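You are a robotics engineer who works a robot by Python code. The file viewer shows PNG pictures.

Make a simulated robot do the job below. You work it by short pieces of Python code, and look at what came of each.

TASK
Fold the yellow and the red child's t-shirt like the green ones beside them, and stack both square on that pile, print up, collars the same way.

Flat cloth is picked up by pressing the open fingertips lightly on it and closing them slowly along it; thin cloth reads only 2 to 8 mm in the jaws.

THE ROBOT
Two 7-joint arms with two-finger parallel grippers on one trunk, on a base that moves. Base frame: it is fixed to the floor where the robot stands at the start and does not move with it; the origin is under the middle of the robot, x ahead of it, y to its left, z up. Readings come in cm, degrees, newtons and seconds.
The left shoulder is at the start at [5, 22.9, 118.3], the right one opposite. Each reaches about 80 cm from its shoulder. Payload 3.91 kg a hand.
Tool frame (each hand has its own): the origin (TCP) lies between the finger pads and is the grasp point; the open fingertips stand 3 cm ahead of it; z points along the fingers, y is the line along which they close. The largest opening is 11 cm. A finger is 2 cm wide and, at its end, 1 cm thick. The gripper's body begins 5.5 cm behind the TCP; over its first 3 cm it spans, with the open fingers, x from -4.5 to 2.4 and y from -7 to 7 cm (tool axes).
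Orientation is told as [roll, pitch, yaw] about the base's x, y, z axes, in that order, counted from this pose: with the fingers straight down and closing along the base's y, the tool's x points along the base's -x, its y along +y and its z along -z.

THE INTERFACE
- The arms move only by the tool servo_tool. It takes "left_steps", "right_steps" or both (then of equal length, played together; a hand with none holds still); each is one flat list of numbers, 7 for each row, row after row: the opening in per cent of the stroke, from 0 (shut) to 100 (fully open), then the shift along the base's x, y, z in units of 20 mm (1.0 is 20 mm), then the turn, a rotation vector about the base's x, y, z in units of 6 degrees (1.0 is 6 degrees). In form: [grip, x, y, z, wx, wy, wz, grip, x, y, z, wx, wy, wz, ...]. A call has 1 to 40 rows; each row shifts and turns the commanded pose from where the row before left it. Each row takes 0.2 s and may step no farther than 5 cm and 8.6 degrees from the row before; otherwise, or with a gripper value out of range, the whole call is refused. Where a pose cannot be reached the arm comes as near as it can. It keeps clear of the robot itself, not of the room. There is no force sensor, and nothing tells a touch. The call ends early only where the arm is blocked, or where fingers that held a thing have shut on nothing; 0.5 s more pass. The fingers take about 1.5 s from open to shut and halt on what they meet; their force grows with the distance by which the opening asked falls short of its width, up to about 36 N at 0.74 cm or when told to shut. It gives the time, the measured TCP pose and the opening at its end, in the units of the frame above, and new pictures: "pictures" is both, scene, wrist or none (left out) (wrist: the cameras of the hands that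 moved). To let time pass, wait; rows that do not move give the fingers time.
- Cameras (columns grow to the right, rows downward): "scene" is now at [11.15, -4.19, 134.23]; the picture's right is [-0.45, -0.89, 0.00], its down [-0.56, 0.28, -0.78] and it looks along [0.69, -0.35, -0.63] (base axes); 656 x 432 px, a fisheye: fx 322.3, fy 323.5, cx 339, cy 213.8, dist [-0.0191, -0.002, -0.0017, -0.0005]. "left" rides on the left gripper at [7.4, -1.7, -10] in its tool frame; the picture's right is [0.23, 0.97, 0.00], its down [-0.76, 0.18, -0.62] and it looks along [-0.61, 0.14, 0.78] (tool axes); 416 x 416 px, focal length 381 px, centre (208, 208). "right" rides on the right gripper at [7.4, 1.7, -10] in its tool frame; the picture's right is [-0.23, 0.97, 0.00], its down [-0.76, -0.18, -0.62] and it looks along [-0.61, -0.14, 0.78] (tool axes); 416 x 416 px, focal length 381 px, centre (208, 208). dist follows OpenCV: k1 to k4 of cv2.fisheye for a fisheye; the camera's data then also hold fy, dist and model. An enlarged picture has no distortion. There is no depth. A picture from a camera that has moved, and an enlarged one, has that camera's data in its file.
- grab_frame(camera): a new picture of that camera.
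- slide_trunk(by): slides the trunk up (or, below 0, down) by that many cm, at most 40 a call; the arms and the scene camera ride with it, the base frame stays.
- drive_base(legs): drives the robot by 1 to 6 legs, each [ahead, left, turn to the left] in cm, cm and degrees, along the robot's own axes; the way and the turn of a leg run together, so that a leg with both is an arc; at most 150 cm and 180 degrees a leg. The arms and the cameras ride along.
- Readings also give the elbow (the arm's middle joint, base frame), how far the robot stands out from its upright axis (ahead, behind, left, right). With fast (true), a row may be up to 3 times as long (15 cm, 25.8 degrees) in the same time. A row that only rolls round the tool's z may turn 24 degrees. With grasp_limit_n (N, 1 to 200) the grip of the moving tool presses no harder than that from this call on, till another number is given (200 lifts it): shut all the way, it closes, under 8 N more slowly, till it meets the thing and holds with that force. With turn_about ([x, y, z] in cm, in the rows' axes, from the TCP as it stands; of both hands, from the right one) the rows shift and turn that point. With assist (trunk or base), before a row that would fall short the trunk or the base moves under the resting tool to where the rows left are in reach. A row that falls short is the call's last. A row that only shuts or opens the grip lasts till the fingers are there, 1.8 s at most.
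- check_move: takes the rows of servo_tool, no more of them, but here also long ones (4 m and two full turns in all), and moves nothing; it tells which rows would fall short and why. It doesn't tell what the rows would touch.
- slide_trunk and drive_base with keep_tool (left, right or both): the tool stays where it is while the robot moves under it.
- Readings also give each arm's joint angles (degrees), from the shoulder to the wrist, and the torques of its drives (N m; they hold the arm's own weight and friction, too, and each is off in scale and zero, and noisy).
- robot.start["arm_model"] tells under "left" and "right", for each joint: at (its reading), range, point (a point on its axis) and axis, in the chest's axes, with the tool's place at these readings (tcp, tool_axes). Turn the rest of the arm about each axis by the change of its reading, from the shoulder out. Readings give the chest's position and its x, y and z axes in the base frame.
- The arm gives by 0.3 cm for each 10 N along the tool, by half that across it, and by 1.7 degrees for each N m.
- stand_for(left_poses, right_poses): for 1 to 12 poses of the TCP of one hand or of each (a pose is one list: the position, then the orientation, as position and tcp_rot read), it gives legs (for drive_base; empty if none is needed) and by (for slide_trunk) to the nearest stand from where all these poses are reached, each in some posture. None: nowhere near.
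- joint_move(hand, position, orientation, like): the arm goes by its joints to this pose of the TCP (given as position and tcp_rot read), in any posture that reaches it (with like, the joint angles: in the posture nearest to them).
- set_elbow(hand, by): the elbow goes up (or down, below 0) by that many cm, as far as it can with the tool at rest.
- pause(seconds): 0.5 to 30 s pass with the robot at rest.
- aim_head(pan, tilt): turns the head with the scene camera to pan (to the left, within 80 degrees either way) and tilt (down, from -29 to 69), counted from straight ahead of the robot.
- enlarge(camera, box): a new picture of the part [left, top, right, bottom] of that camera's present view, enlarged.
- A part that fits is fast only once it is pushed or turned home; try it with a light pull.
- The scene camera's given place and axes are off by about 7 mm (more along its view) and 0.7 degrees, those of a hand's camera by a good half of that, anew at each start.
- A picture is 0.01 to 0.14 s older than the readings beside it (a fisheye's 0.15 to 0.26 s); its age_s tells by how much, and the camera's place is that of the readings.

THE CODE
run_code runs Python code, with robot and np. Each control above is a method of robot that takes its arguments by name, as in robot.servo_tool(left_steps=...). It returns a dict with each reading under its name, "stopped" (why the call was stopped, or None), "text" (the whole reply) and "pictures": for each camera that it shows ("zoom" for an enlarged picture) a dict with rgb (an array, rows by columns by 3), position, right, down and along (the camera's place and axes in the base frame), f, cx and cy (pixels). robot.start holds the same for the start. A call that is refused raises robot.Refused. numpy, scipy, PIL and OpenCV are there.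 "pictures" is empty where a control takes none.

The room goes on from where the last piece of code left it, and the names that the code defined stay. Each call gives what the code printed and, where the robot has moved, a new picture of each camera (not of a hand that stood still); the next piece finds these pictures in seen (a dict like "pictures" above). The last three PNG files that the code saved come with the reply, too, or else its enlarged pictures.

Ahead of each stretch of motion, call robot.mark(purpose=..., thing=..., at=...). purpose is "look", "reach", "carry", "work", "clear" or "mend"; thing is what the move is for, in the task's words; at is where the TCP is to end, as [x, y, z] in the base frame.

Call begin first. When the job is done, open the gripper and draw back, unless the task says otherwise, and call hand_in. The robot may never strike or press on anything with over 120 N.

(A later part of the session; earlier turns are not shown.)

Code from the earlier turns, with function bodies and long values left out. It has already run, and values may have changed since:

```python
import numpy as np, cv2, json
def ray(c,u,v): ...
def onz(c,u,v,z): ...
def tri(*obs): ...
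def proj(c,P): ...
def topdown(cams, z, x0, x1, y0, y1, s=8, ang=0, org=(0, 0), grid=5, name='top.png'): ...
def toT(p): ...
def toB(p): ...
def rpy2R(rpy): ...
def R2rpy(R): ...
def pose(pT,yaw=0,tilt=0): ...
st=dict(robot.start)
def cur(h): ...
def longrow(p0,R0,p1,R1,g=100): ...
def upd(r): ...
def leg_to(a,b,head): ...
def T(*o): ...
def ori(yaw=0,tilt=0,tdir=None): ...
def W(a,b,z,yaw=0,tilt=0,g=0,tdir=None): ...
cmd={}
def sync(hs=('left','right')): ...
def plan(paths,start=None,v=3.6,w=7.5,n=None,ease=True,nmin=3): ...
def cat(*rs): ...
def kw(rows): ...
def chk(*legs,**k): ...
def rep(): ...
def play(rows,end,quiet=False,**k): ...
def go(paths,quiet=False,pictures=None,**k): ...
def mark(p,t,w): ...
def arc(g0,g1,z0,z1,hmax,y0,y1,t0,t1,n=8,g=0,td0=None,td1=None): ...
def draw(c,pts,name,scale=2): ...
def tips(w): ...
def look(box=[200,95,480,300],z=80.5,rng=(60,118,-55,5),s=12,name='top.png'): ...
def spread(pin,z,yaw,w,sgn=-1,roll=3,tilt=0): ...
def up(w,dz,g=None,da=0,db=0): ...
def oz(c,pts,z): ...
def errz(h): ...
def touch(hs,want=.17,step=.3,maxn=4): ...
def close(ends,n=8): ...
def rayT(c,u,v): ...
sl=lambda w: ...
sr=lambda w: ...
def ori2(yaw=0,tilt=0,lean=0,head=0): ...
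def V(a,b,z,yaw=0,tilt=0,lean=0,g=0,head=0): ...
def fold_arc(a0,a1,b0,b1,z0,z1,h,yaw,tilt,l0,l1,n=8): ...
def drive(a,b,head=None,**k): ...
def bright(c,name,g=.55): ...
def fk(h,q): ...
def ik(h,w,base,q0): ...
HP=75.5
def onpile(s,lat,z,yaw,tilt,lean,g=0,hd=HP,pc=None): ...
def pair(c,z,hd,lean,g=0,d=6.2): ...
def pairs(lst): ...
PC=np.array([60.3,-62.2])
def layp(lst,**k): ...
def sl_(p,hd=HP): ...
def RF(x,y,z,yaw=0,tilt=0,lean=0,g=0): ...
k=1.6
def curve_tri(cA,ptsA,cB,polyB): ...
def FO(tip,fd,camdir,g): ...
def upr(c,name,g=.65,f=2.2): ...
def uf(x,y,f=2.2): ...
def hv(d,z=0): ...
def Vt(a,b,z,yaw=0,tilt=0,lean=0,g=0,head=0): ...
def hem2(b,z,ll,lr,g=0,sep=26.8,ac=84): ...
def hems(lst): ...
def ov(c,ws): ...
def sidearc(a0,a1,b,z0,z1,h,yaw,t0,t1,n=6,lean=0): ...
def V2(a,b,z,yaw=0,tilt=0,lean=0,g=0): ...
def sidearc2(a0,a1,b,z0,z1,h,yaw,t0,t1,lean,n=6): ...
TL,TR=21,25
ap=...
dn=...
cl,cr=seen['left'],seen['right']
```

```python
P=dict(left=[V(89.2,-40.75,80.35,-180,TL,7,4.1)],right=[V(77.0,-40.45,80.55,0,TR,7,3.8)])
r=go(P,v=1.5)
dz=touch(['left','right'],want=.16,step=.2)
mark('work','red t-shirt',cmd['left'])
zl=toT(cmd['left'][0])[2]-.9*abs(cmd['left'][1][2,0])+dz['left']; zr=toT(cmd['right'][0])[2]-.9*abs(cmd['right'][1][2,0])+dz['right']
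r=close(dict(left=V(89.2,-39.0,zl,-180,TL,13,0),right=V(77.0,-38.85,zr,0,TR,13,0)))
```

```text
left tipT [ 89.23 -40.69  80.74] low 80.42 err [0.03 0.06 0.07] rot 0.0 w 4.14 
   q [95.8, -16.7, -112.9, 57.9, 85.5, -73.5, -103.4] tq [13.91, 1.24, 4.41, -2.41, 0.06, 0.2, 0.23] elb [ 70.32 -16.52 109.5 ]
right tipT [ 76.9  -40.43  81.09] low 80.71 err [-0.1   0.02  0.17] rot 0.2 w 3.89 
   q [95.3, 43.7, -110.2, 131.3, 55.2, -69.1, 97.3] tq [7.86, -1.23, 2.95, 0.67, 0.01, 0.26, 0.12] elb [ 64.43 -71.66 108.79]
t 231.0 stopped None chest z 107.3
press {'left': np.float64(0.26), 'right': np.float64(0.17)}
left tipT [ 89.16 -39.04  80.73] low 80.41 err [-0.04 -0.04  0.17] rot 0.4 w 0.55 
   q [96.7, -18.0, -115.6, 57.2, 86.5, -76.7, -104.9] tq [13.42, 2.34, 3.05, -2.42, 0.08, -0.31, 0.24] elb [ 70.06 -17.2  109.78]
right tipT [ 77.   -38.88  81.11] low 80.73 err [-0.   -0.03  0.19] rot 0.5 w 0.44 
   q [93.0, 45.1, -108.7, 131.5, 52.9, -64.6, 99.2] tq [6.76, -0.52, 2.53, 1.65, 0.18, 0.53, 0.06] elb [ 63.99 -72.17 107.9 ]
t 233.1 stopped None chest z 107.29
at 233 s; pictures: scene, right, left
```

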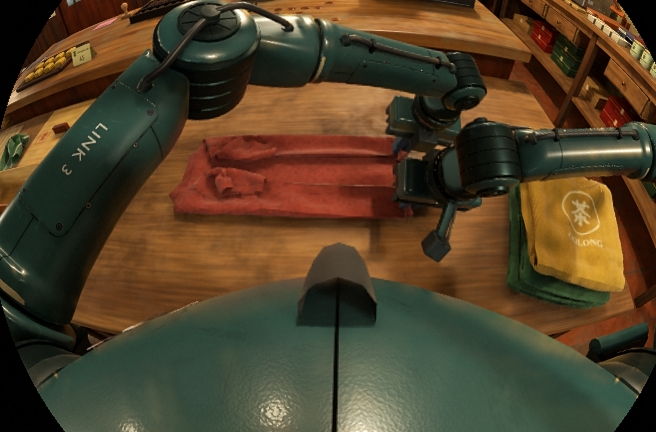

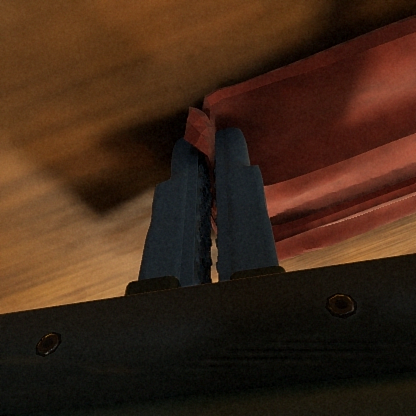

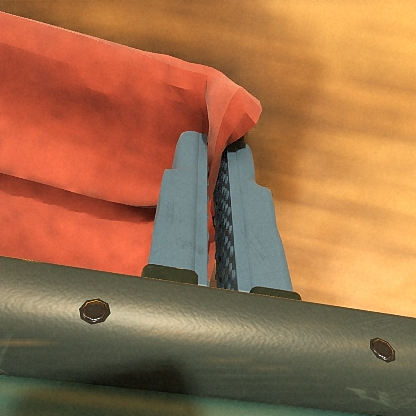

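```python
aL,aR=89.3,77.1
P=dict(left=[V(aL,-38.4,83.5,-180,TL,7),V(aL,-36,88,-180,TL,-2),V(aL+.4,-30.5,92,-180,TL,-13)],right=[V(aR,-38.3,83.7,0,TR,7),V(aR,-35.9,88.2,0,TR,-2),V(aR+.4,-30.4,92.2,0,TR,-13)])
mark('work','red t-shirt',V(90.4,-2.7,83.6,-180,TL,-35))
r=go(P,v=2.8)
assert st['left_width']>.2 and st['right_width']>.2
b0=toT(st['robot x, y, heading'][:2])
drive(35.8,b0[1]+19.3); rep()
P=dict(left=[V(90.2,-6.5,89,-180,TL,-24),V(90.4,-3.0,84.0,-180,TL,-36)],right=[V(78,-6.5,89.2,0,TR,-24),V(78.2,-3.0,84.2,0,TR,-35)])
chk(P)
```

```text
left tipT [ 89.71 -30.45  92.32] low 92.0 err [0.01 0.05 0.  ] rot 0.4 w 0.48 
   q [107.0, 18.0, -103.0, 91.5, 88.6, -64.0, -101.6] tq [15.35, 1.62, 6.46, -2.84, -0.1, 0.23, 0.21] elb [ 70.28   1.87 115.8 ]
right tipT [ 77.51 -30.4   92.47] low 92.09 err [ 0.01 -0.   -0.1 ] rot 0.3 w 0.44 
   q [110.7, 10.4, -100.2, 111.8, 83.5, -92.8, 96.2] tq [10.82, 1.03, 4.41, -0.96, -0.29, -0.24, 0.0] elb [ 69.86 -55.33 117.99]
t 235.2 stopped None chest z 107.44
base [35.89 -9.3 ] -23.4 None
left tipT [ 89.43 -10.9   92.28] low 91.97 err [0. 0. 0.] rot 0.0 w 0.48 
   q [107.0, 17.9, -103.1, 91.4, 88.6, -64.1, -101.6] tq [15.93, 1.86, 6.58, -2.87, -0.12, 0.23, 0.25] elb [ 69.75  21.17 115.79]
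right tipT [ 77.24 -10.98  92.43] low 92.06 err [0. 0. 0.] rot 0.0 w 0.44 
   q [110.7, 10.5, -100.2, 111.9, 83.4, -92.7, 96.3] tq [10.57, 1.78, 4.8, -1.1, -0.4, -0.2, -0.06] elb [ 69.86 -36.02 117.98]
t 237.5 stopped None chest z 107.45
every row is in reach
at 238 s; pictures: scene, right, left
```

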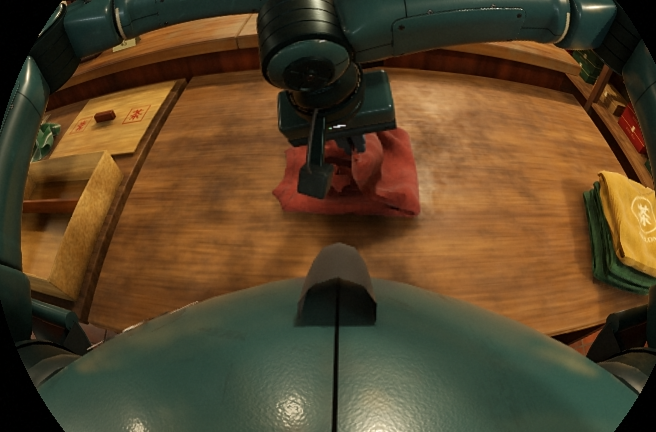

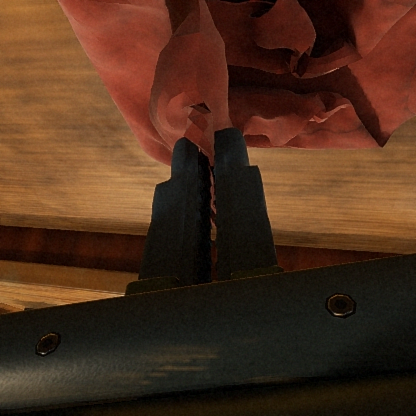

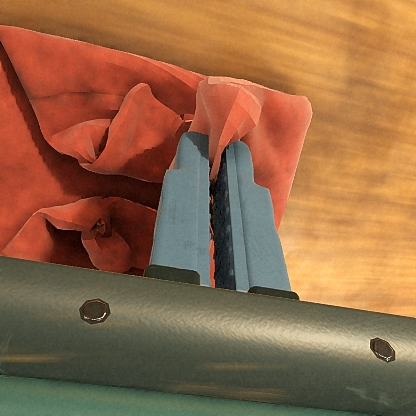

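```python
mark('work','red t-shirt',P['left'][-1])
r=go(P,v=2.4,w=6)
c=look(box=[230,80,460,290],rng=(64,102,-32,8),s=20)
```

```text
left tipT [90.36 -2.89 84.26] low 84.0 err [-0.04  0.11 -0.  ] rot 0.2 w 0.44 
   q [90.6, 42.1, -102.5, 99.7, 87.5, -37.2, -114.8] tq [14.97, 1.2, 7.12, -1.22, 0.07, 0.58, 0.28] elb [ 65.1   32.88 107.2 ]
right tipT [78.2  -2.97 84.52] low 84.21 err [0.   0.03 0.01] rot 0.2 w 0.41 
   q [100.9, -20.9, -112.2, 78.0, 83.1, -102.5, 88.1] tq [10.97, 2.45, 4.06, -1.03, -0.36, -0.52, 0.01] elb [ 68.76 -19.49 111.99]
t 239.5 stopped None chest z 107.36
at 240 s; pictures: scene, right, left, top.png
```

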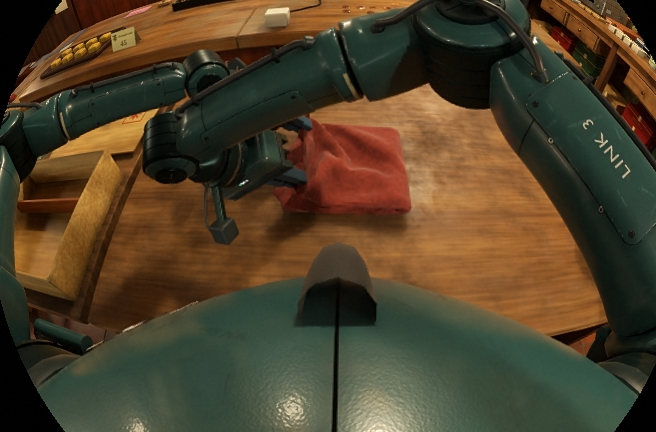

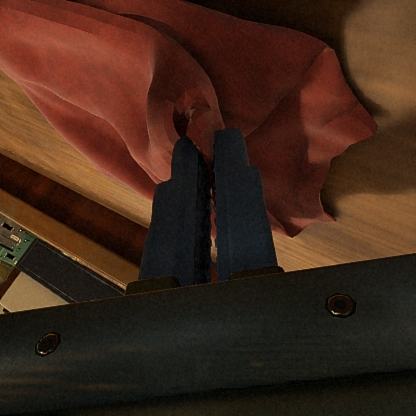

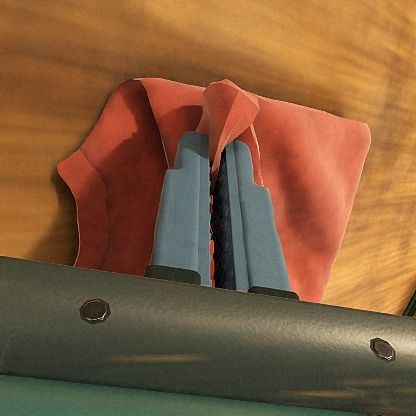

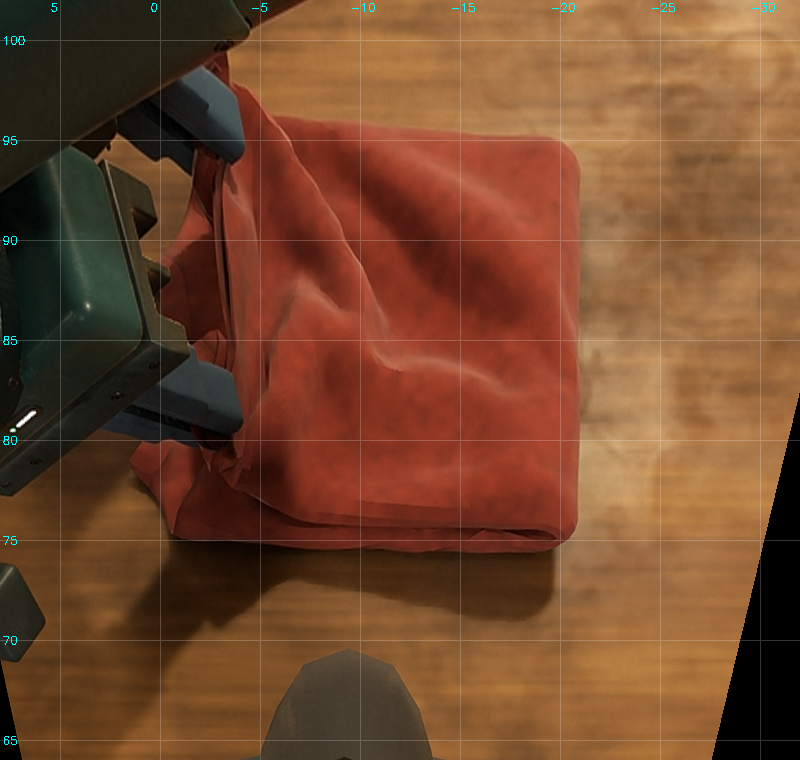

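```python
P1=dict(left=[V(90.4,-2.6,83.5,-180,TL,-37,0),V(90.4,-1.9,83.6,-180,TL,-37,2.6)],right=[V(78.2,-2.6,83.7,0,TR,-34,0),V(78.2,-1.9,83.8,0,TR,-33,2.6)])
P2=dict(left=[V(89.8,0.3,86.5,-180,TL,-28,3.2),V(90,-8,90.5,-180,TL,-10,4),V(90.1,-20.3,87.5,-180,TL,8,4.6)],
        right=[V(77.6,0.1,86.7,0,TR,-24,3.2),V(77.8,-8,90.7,0,TR,-10,4),V(77.7,-20.3,87.7,0,TR,8,4.6)])
chk(P1,P2)
```

```text
every row is in reach
at 242 s; pictures: scene
```

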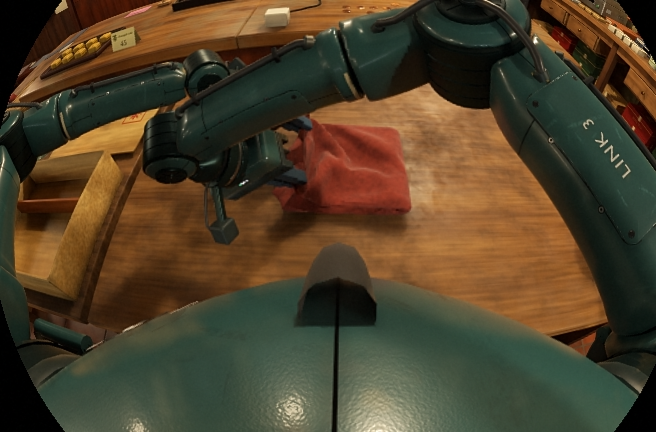

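```python
mark('clear','red t-shirt',P2['left'][-1])
r1,e1=plan(P1,n=6,ease=False); r2,e2=plan(P2,start=e1,v=3,w=7)
r=play(cat(r1,r2),e2)
c=look(box=[230,80,460,290],rng=(64,102,-32,8),s=20)
```

```text
left tipT [ 90.06 -20.27  87.82] low 87.51 err [-0.04  0.03  0.  ] rot 0.2 w 4.62 
   q [102.2, -14.9, -108.0, 57.9, 88.9, -79.5, -108.5] tq [16.11, 3.8, 4.75, -2.78, -0.25, 0.07, 0.27] elb [ 69.79   3.75 113.18]
right tipT [ 77.66 -20.23  88.06] low 87.68 err [-0.04  0.07 -0.02] rot 0.2 w 4.51 
   q [102.5, 44.2, -102.6, 130.8, 69.0, -72.8, 92.8] tq [10.34, -1.37, 4.84, -0.36, -0.32, 0.09, 0.03] elb [ 64.01 -52.42 112.2 ]
t 246.3 stopped None chest z 107.52
at 246 s; pictures: scene, right, left, top.png
```

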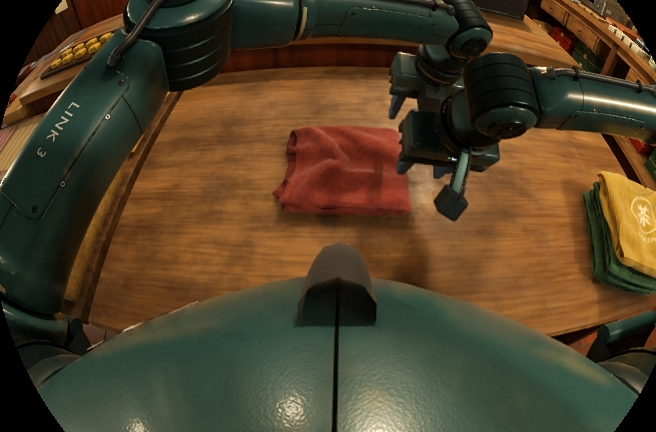

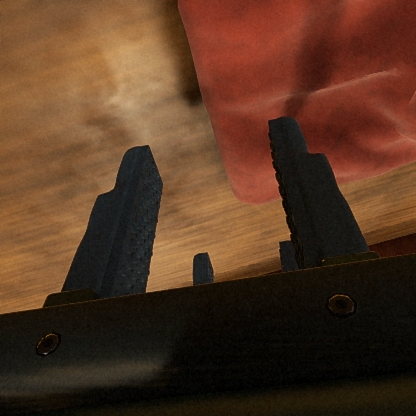

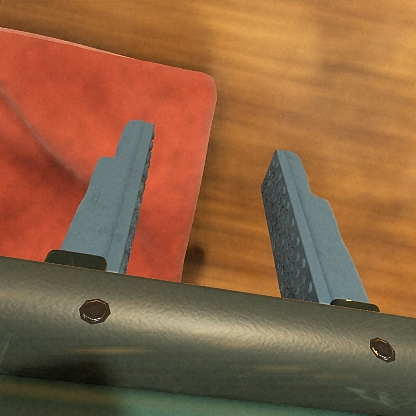

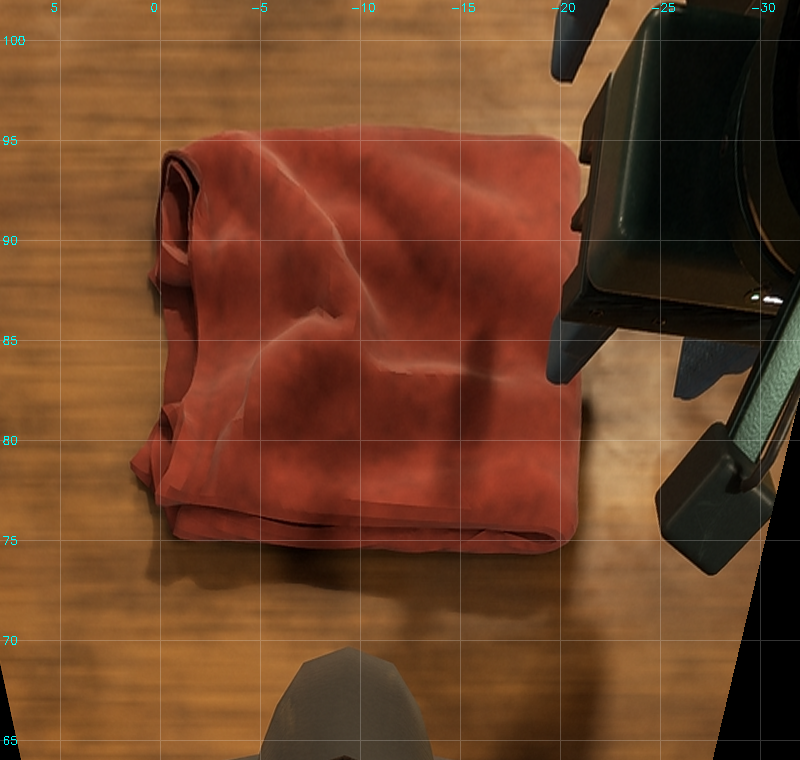

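```python
cl,cr=seen['left'],seen['right']
print(oz(cl,[(215,82),(203,180),(182,280),(100,50)],82)); print(oz(cr,[(178,5),(205,110),(236,198)],82))
print(T((cl,213,78),(cr,240,201)))
ap=dict(left=[V(90.1,-18.7,84,-180,TL,10,4.7),V(90.1,-18.3,80.6,-180,TL,10,4.7)],right=[V(77.7,-18.7,84.2,0,TR,10,4.7),V(77.7,-18.3,80.85,0,TR,10,4.7)])
cl_=dict(left=[V(90.1,-16.6,80.7,-180,TL,19,0)],right=[V(77.7,-16.6,81,0,TR,19,0)])
P=pairs([((83.9,-15.6),84.5,0,16),((83.9,-12),91,0,9),((83.9,-6.5),97.5,0,2),((84.5,-4),102,6,-2),((86.5,-3.5),106,25,-6),((88.5,-4),109,45,-9),((90.5,-5),111,65,-12),((92.5,-6),111.5,84,-15)])
chk(ap,cl_,P)
```

```text
[[ 92.67 -19.68  82.  ]
 [ 87.47 -20.15  82.  ]
 [ 81.15 -20.2   82.  ]
 [ 92.95 -13.56  82.  ]]
[[ 75.47 -19.69  82.  ]
 [ 81.99 -19.96  82.  ]
 [ 93.13 -19.75  82.  ]]
(array([ 92.82, -19.54,  82.54]), [0.03, 0.03])
every row is in reach
at 246 s; pictures: scene
```

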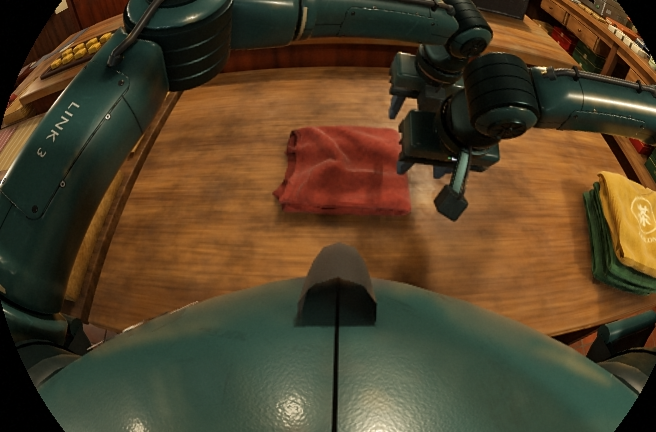

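```python
mark('reach','red t-shirt',ap['left'][-1])
r=go(ap,v=2.2)
dz=touch(['left','right'],want=.14,step=.2)
zl=toT(cmd['left'][0])[2]-.9*abs(cmd['left'][1][2,0])+dz['left']; zr=toT(cmd['right'][0])[2]-.9*abs(cmd['right'][1][2,0])+dz['right']
mark('work','red t-shirt',cmd['left'])
r=close(dict(left=V(90.1,-16.6,zl+.12,-180,TL,19,0),right=V(77.7,-16.6,zr+.1,0,TR,19,0)),n=9)
c=look(box=[230,80,460,290],rng=(64,102,-32,8),s=18)
```

```text
left tipT [ 90.08 -18.27  81.05] low 80.74 err [-0.02  0.03  0.14] rot 0.1 w 4.62 
   q [96.5, -13.9, -113.8, 60.1, 84.9, -74.9, -105.4] tq [14.33, 1.95, 4.17, -2.67, -0.09, -0.04, 0.24] elb [ 70.4    4.35 110.  ]
right tipT [ 77.66 -18.25  81.31] low 80.93 err [-0.04  0.05  0.08] rot 0.3 w 4.81 
   q [93.6, 39.8, -107.9, 128.2, 55.7, -68.1, 99.4] tq [9.12, 0.3, 4.0, 0.41, -0.34, 0.21, -0.09] elb [ 65.86 -50.66 108.41]
t 247.7 stopped None chest z 107.48
press {'left': np.float64(0.16), 'right': np.float64(0.29)}
left tipT [ 90.03 -16.59  81.25] low 80.95 err [-0.07  0.01  0.21] rot 0.3 w 0.78 
   q [96.3, -17.3, -116.1, 56.2, 84.6, -81.3, -108.5] tq [13.8, 3.29, 3.21, -2.68, -0.01, -0.24, 0.23] elb [ 69.82   2.68 109.8 ]
right tipT [ 77.71 -16.46  81.54] low 81.18 err [0.01 0.14 0.28] rot 0.5 w 0.81 
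   q [89.9, 43.3, -105.6, 129.1, 51.6, -60.6, 101.6] tq [7.56, 0.58, 2.59, 1.47, 0.19, -0.06, 0.04] elb [ 64.76 -52.09 106.89]
t 250.8 stopped None chest z 107.47
at 251 s; pictures: scene, right, left, top.png
```

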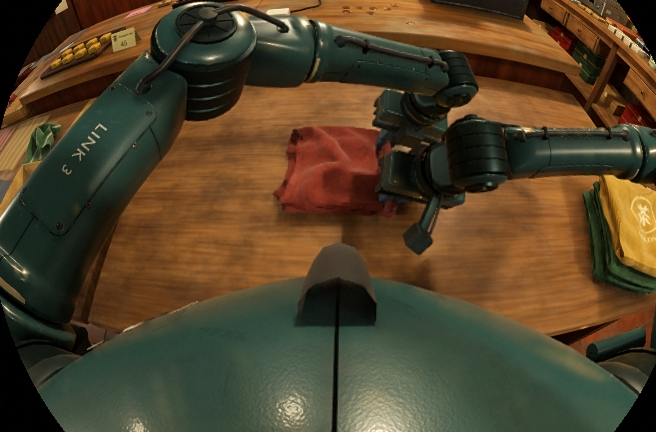

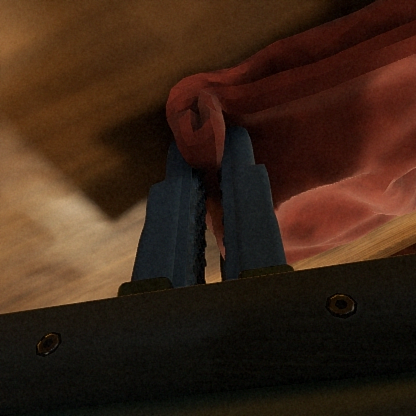

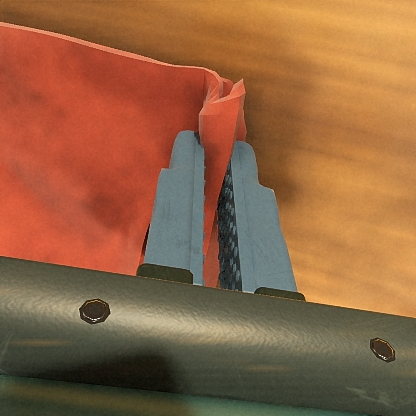

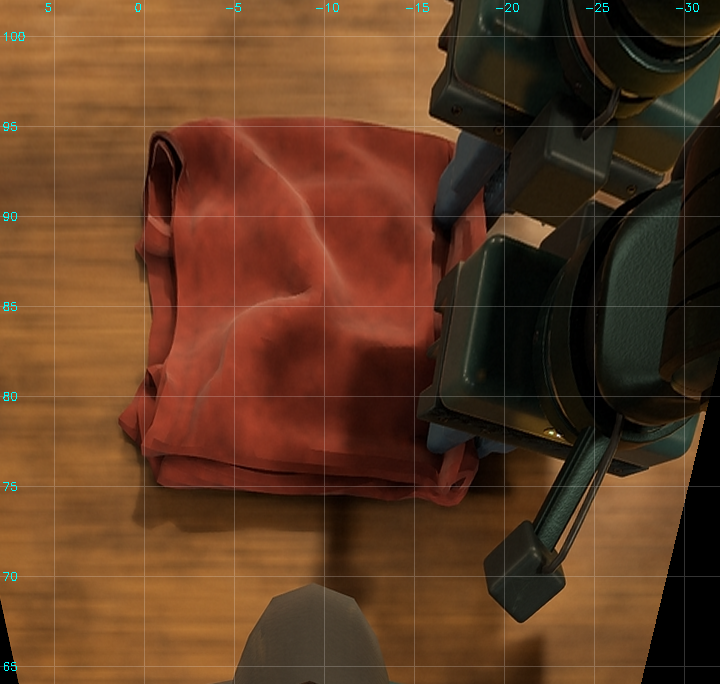

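```python
PC0=PC.copy()
uP=np.array([np.cos(np.radians(HP-90)),np.sin(np.radians(HP-90))]);vP=np.array([-uP[1],uP[0]])
PC=PC0+uP*(-2.1)+vP*(-.2)
mark('carry','red t-shirt',onpile(3.5,6.2,91,-180,TL,-50))
r=go(P,v=2.6,w=6)
assert st['left_width']>.4 and st['right_width']>.4
drive(15.5,-62.8,-32); rep()
G3c=robot.enlarge(camera='scene',box=[230,0,440,220])['pictures']['zoom']; bright(G3c,'w.png',.8)
```

```text
left tipT [ 93.14   0.23 111.78] low 111.47 err [-0.01  0.06 -0.03] rot 0.1 w 0.7 
   q [125.4, 4.3, -106.1, 54.8, 99.9, -103.1, -49.9] tq [15.8, 4.06, 3.99, -3.66, -0.29, -0.01, 0.22] elb [ 66.44  13.96 124.98]
right tipT [ 91.83 -12.03 112.12] low 111.75 err [-0.02  0.14  0.05] rot 0.3 w 0.74 
   q [108.8, 20.8, -74.1, 70.8, 100.3, -87.5, -32.2] tq [13.61, 0.66, 4.5, -0.43, -0.04, 0.65, -0.07] elb [ 68.76 -41.53 117.59]
t 256.3 stopped None chest z 107.51
base [ 15.21 -62.85] -32.8 None
left tipT [ 72.84 -62.92 111.77] low 111.46 err [0. 0. 0.] rot 0.0 w 0.7 
   q [125.4, 4.3, -106.1, 54.8, 100.0, -103.1, -49.9] tq [15.81, 3.76, 4.1, -3.95, -0.31, -0.05, 0.23] elb [ 48.78 -44.97 124.99]
right tipT [ 69.53 -74.81 112.11] low 111.74 err [0. 0. 0.] rot 0.0 w 0.74 
   q [108.8, 20.9, -74.1, 70.8, 100.3, -87.5, -32.2] tq [13.75, -0.18, 4.75, -0.51, 0.02, 0.59, -0.06] elb [  41.99 -100.05  117.61]
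t 261.5 stopped None chest z 107.49
at 262 s; pictures: scene, right, left, w.png
```

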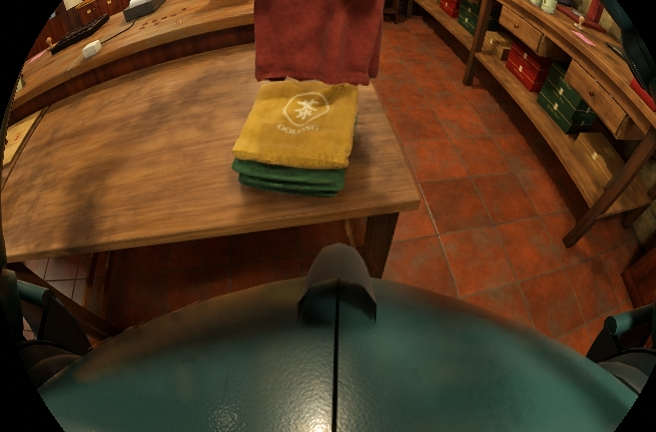

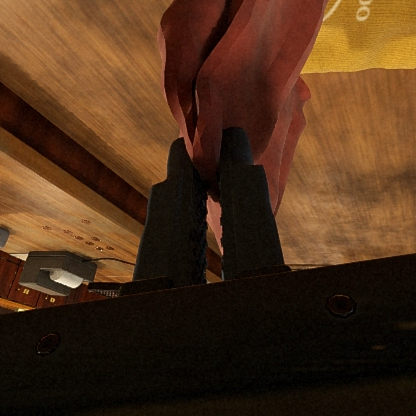

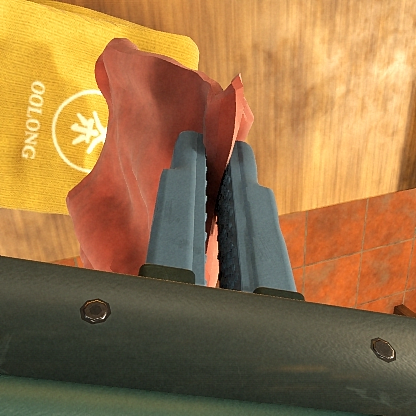

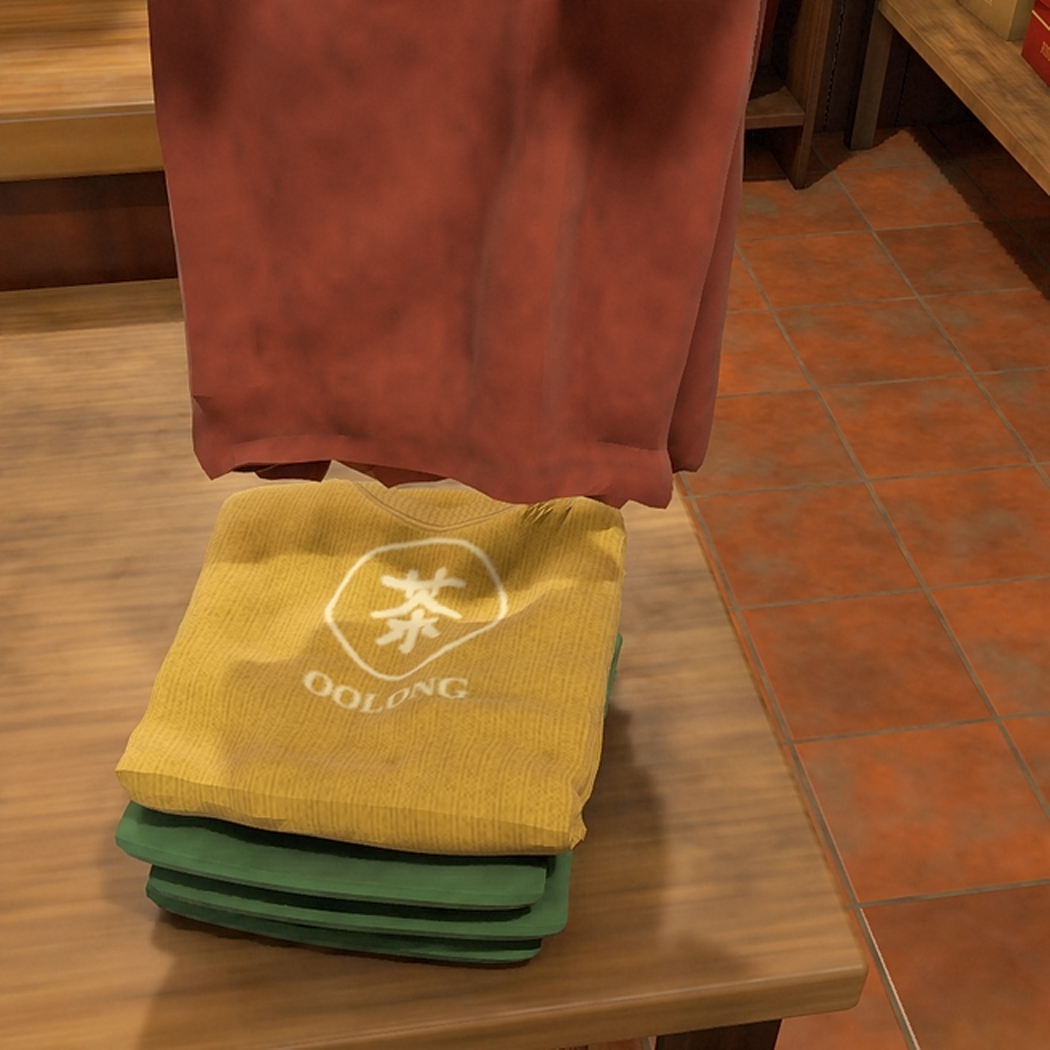

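```python
cl,cr=seen['left'],seen['right']
print('hands',sl_(toT(cmd['left'][0])),sl_(toT(cmd['right'][0])))
x,e_=T((cl,113,40),(G3c,212/k,478/k)); print('hemL',sl_(x),e_)
x,e_=T((cl,68,197),(G3c,668/k,506/k)); print('hemR',sl_(x),e_)
x,e_=T((cl,195,42),(G3c,228/k,495/k)); print('yellow far L',sl_(x),e_)
x,e_=T((cl,88,128),(G3c,415/k,605/k)); print('yellow print',sl_(x),e_)
x,e_=T((cl,38,88),(G3c,318/k,682/k)); print('O',sl_(x),e_)
print('yellow',[sl_(p).round(1).tolist() for p in oz(G3c,np.array([(116,770),(583,835),(228,495),(622,512)])/k,88)])
print('green top',[sl_(p).round(1).tolist() for p in oz(G3c,np.array([(116,838),(545,895)])/k,85.1)])
print('green low',[sl_(p).round(1).tolist() for p in oz(G3c,np.array([(147,893),(540,955)])/k,80.9)])
print('wrist yellow',[sl_(p).round(1).tolist() for p in oz(cl,[(55,3),(190,37),(0,207),(66,214)],88)])
```

```text
hands [ 14.42   2.65 111.77] [ 14.2   -9.7  112.11]
hemL [12.34  6.51 93.74] [0.53, 0.53]
hemR [10.61 -8.97 93.41] [3.04, 3.04]
yellow far L [20.3   8.69 88.01] [0.21, 0.21]
yellow print [11.55 -1.13 88.86] [0.61, 0.61]
O [ 7.08  1.87 88.44] [0.32, 0.32]
yellow [[2.0, 8.4, 88.0], [0.2, -9.6, 88.0], [20.4, 8.5, 88.0], [20.7, -9.9, 88.0]]
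green top [[1.2, 9.0, 85.1], [-0.3, -8.2, 85.1]]
green low [[2.0, 9.1, 80.9], [0.1, -8.0, 80.9]]
wrist yellow [[7.8, 9.1, 88.0], [19.7, 9.2, 88.0], [4.4, -9.1, 88.0], [10.2, -9.4, 88.0]]
at 262 s; pictures: none, as the robot has not moved
```

```python
kk=dict(hd=73.5)
P=layp([(19.5,-.8,110.5,-25,0),(21.7,-.1,106.2,-35,0),(15.3,-.1,105.1,-41,0)],**kk)
P2=layp([(9.3,-.1,101.4,-46,0),(5.4,-.1,96.2,-49,0),(3.8,-.1,91.4,-52,0)],**kk)
chk(P,P2)
```

```text
every row is in reach
at 262 s; pictures: scene
```

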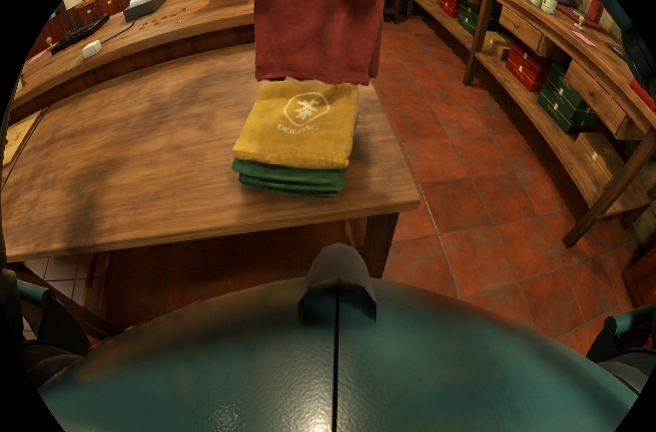

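```python
r=go(P,v=2.2,w=5)
c=robot.enlarge(camera='scene',box=[200,0,420,220])['pictures']['zoom']; bright(c,'w.png',.8)
```

```text
left tipT [ 74.66 -60.28 105.39] low 105.15 err [0.04 0.08 0.05] rot 0.3 w 0.7 
   q [126.9, 20.2, -113.8, 93.2, 78.5, -80.7, -18.5] tq [14.43, 1.66, 5.79, -4.26, -0.5, -0.2, 0.21] elb [ 48.79 -36.27 124.69]
right tipT [ 71.06 -72.24 105.56] low 105.27 err [-0.04  0.02 -0.03] rot 0.2 w 0.74 
   q [104.0, 27.0, -83.6, 98.3, 70.3, -67.6, -15.1] tq [12.59, 0.71, 5.88, -0.9, -0.8, 0.65, -0.03] elb [  41.2  -103.01  114.59]
t 264.4 stopped None chest z 107.5
at 264 s; pictures: scene, right, left, w.png
```

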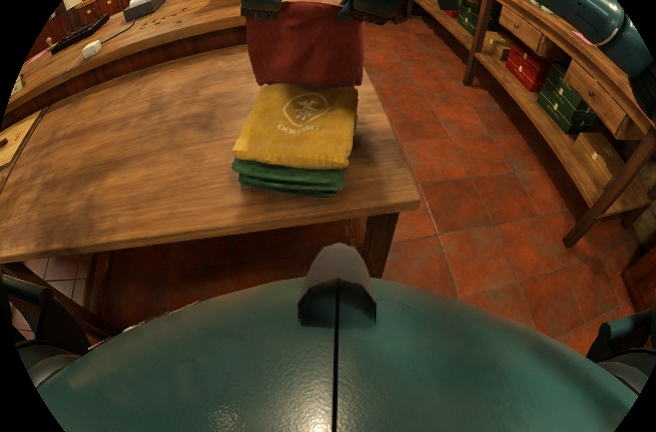

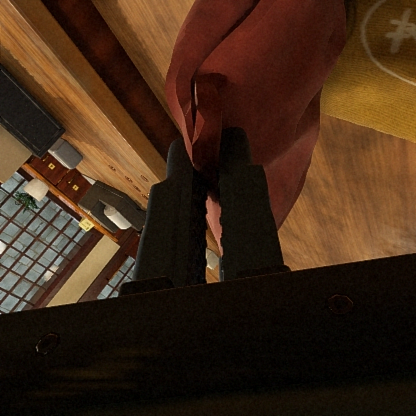

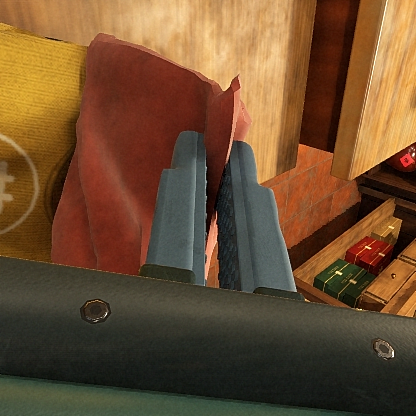

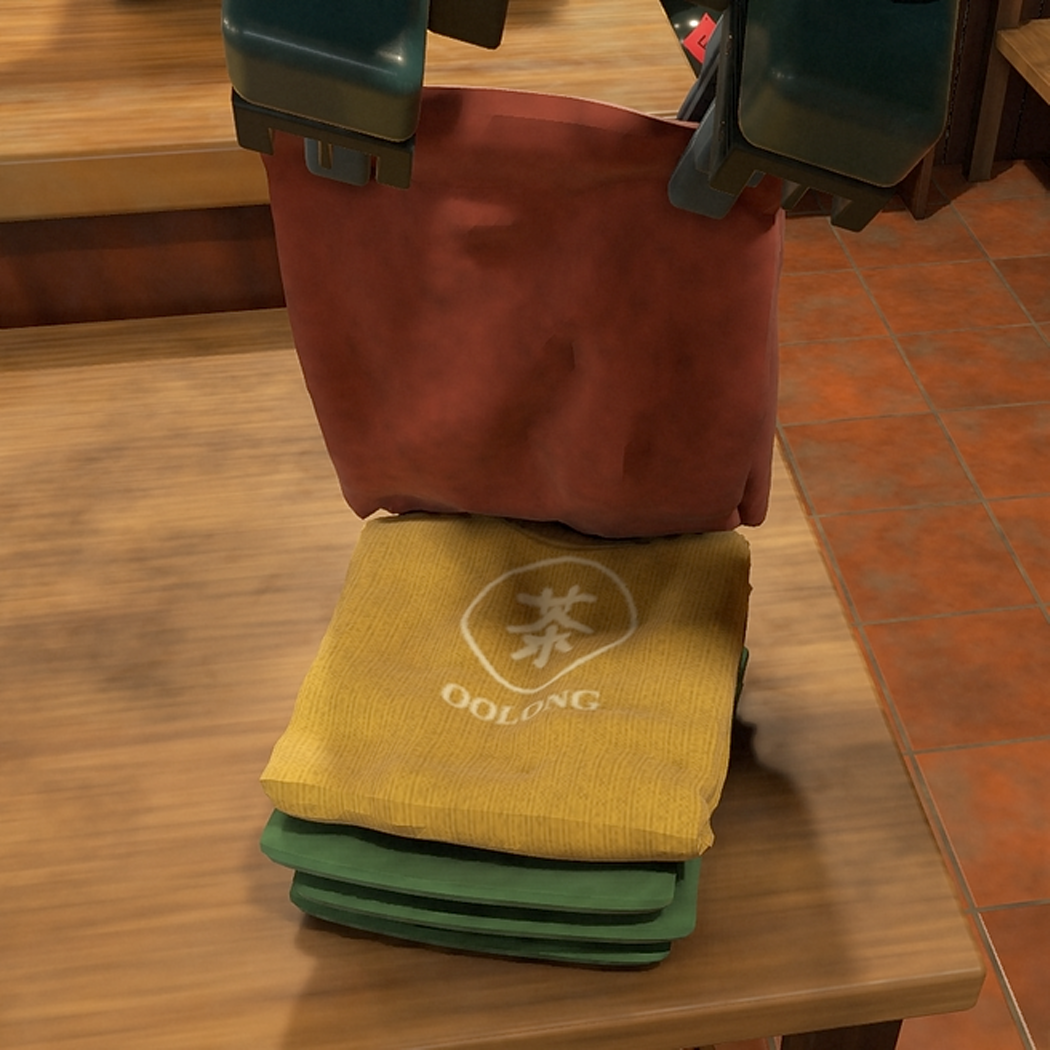

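```python
r=go(P2,v=2.0,w=5)
c=robot.enlarge(camera='scene',box=[200,20,420,240])['pictures']['zoom']; bright(c,'w.png',.8)
```

```text
left tipT [ 63.62 -57.    91.64] low 91.44 err [0.02 0.1  0.04] rot 0.2 w 0.7 
   q [120.0, 22.3, -125.0, 130.0, 51.5, -88.1, 25.5] tq [12.02, 1.39, 4.48, -2.32, -0.47, -0.55, 0.25] elb [ 50.68 -35.33 120.8 ]
right tipT [ 60.06 -68.97  91.82] low 91.58 err [-0.01  0.02 -0.02] rot 0.4 w 0.74 
   q [92.2, 27.2, -98.5, 129.5, 30.2, -76.9, 18.3] tq [10.24, -0.35, 4.78, 0.62, -1.0, -0.01, -0.04] elb [  41.94 -103.24  107.9 ]
t 268.1 stopped None chest z 107.14
at 268 s; pictures: scene, right, left, w.png
```

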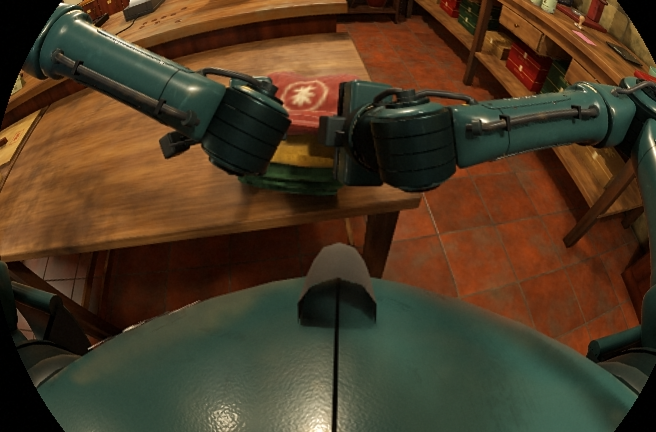

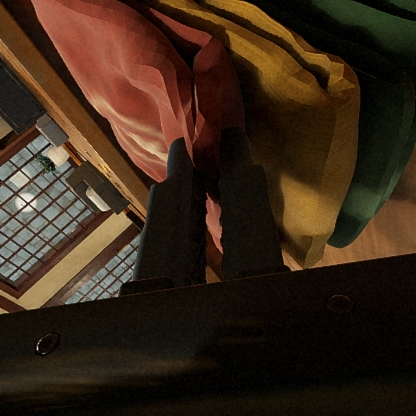

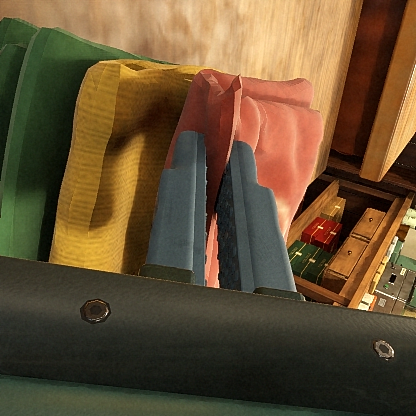

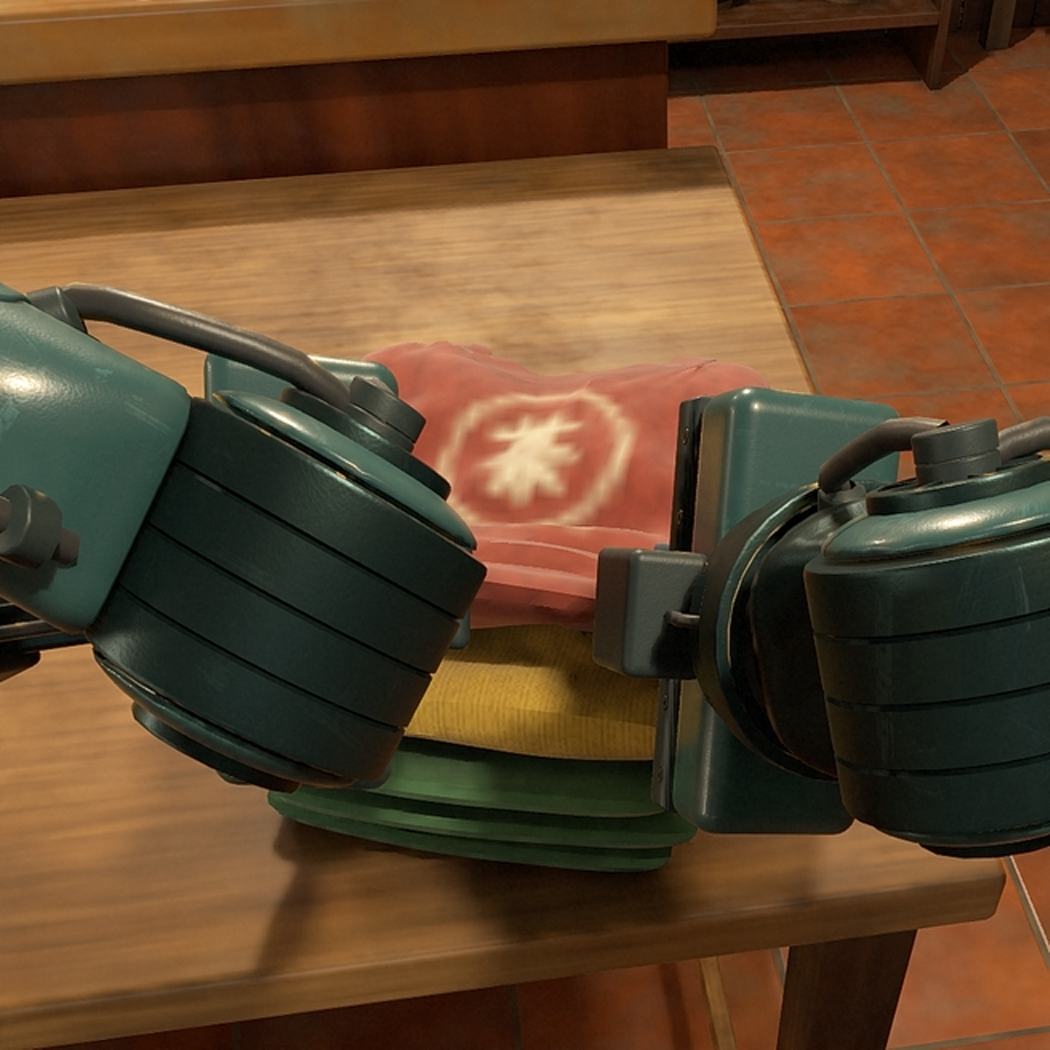

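```python
cl,cr=seen['left'],seen['right']
x,e_=T((cl,320,111),(c,385/k,348/k)); print('red far L',sl_(x),e_)
for z in (90.5,91.5,92.5): print(z,[sl_(p).round(1).tolist() for p in oz(c,np.array([(385,348),(760,372),(530,460),(540,625),(545,525)])/k,z)])
print('green low',[sl_(p).round(1).tolist() for p in oz(c,np.array([(668,862)])/k,80.9)], 'green top',[sl_(p).round(1).tolist() for p in oz(c,np.array([(655,805)])/k,85.1)])
Wl=robot.enlarge(camera='left',box=[140,40,350,250])['pictures']['zoom']; bright(Wl,'w2.png',1.3)
Wr=robot.enlarge(camera='right',box=[20,0,300,280])['pictures']['zoom']; bright(Wr,'w3.png',.6)
```

```text
red far L [23.01  7.69 89.22] [0.48, 0.48]
90.5 [[20.1, 6.5, 90.5], [19.7, -10.0, 90.5], [12.6, -1.2, 90.5], [2.9, -3.0, 90.5], [8.5, -2.4, 90.5]]
91.5 [[18.4, 5.9, 91.5], [18.0, -10.0, 91.5], [11.1, -1.5, 91.5], [1.8, -3.3, 91.5], [7.2, -2.7, 91.5]]
92.5 [[16.7, 5.3, 92.5], [16.3, -10.1, 92.5], [9.6, -1.8, 92.5], [0.6, -3.6, 92.5], [5.9, -2.9, 92.5]]
green low [[0.2, -7.8, 80.9]] green top [[-0.5, -7.4, 85.1]]
at 271 s; pictures: w2.png, w3.png
```

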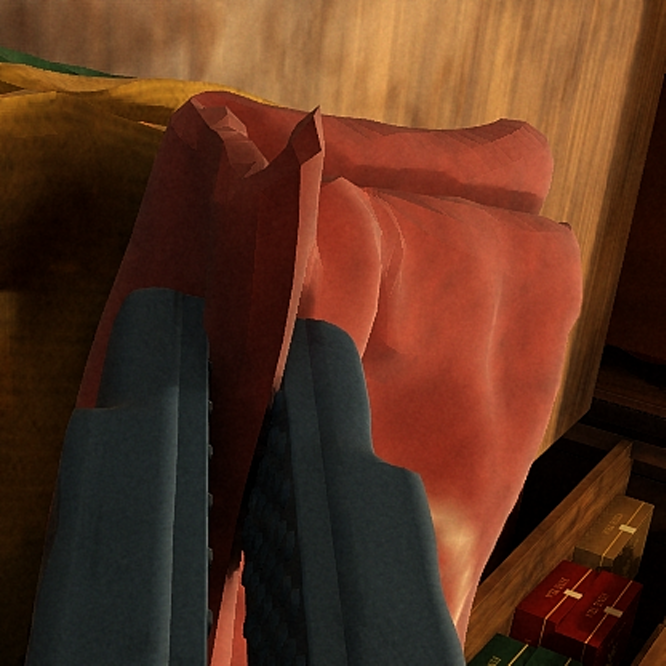

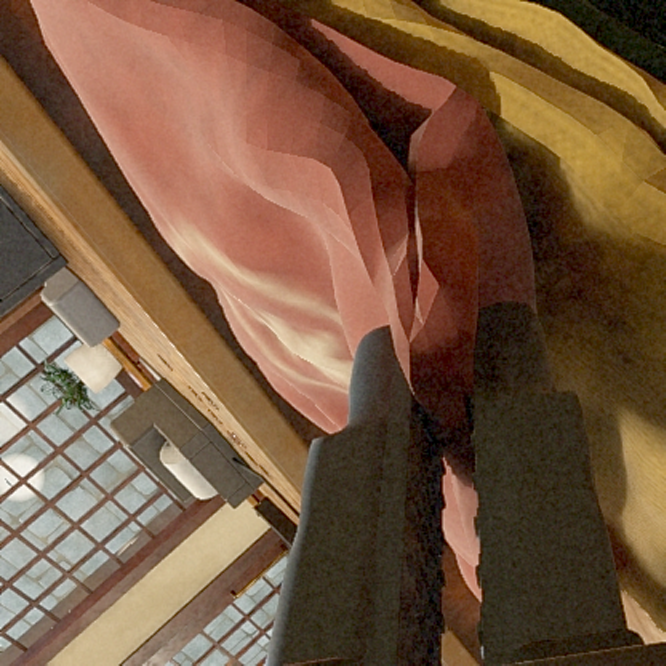

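```python
rep()
r=robot.enlarge(camera='scene',box=[215,50,400,235])
from PIL import Image
Image.fromarray(r['pictures']['zoom']['rgb']).save('z0.png')
for cam in ('left','right'):
    r=robot.grab_frame(camera=cam)
    Image.fromarray(r['pictures'][cam]['rgb']).resize((832,832)).save(cam+'0.png')
import inspect
```

```text
left tipT [ 63.62 -57.    91.64] low 91.44 err [0.02 0.1  0.04] rot 0.2 w 0.7 
   q [120.0, 22.3, -125.0, 130.0, 51.5, -88.1, 25.5] tq [12.02, 1.39, 4.48, -2.32, -0.47, -0.55, 0.25] elb [ 50.68 -35.33 120.8 ]
right tipT [ 60.06 -68.97  91.82] low 91.58 err [-0.01  0.02 -0.02] rot 0.4 w 0.74 
   q [92.2, 27.2, -98.5, 129.5, 30.2, -76.9, 18.3] tq [10.24, -0.35, 4.78, 0.62, -1.0, -0.01, -0.04] elb [  41.94 -103.24  107.9 ]
t 268.1 stopped None chest z 107.14
at 274 s; pictures: z0.png, left0.png, right0.png
```

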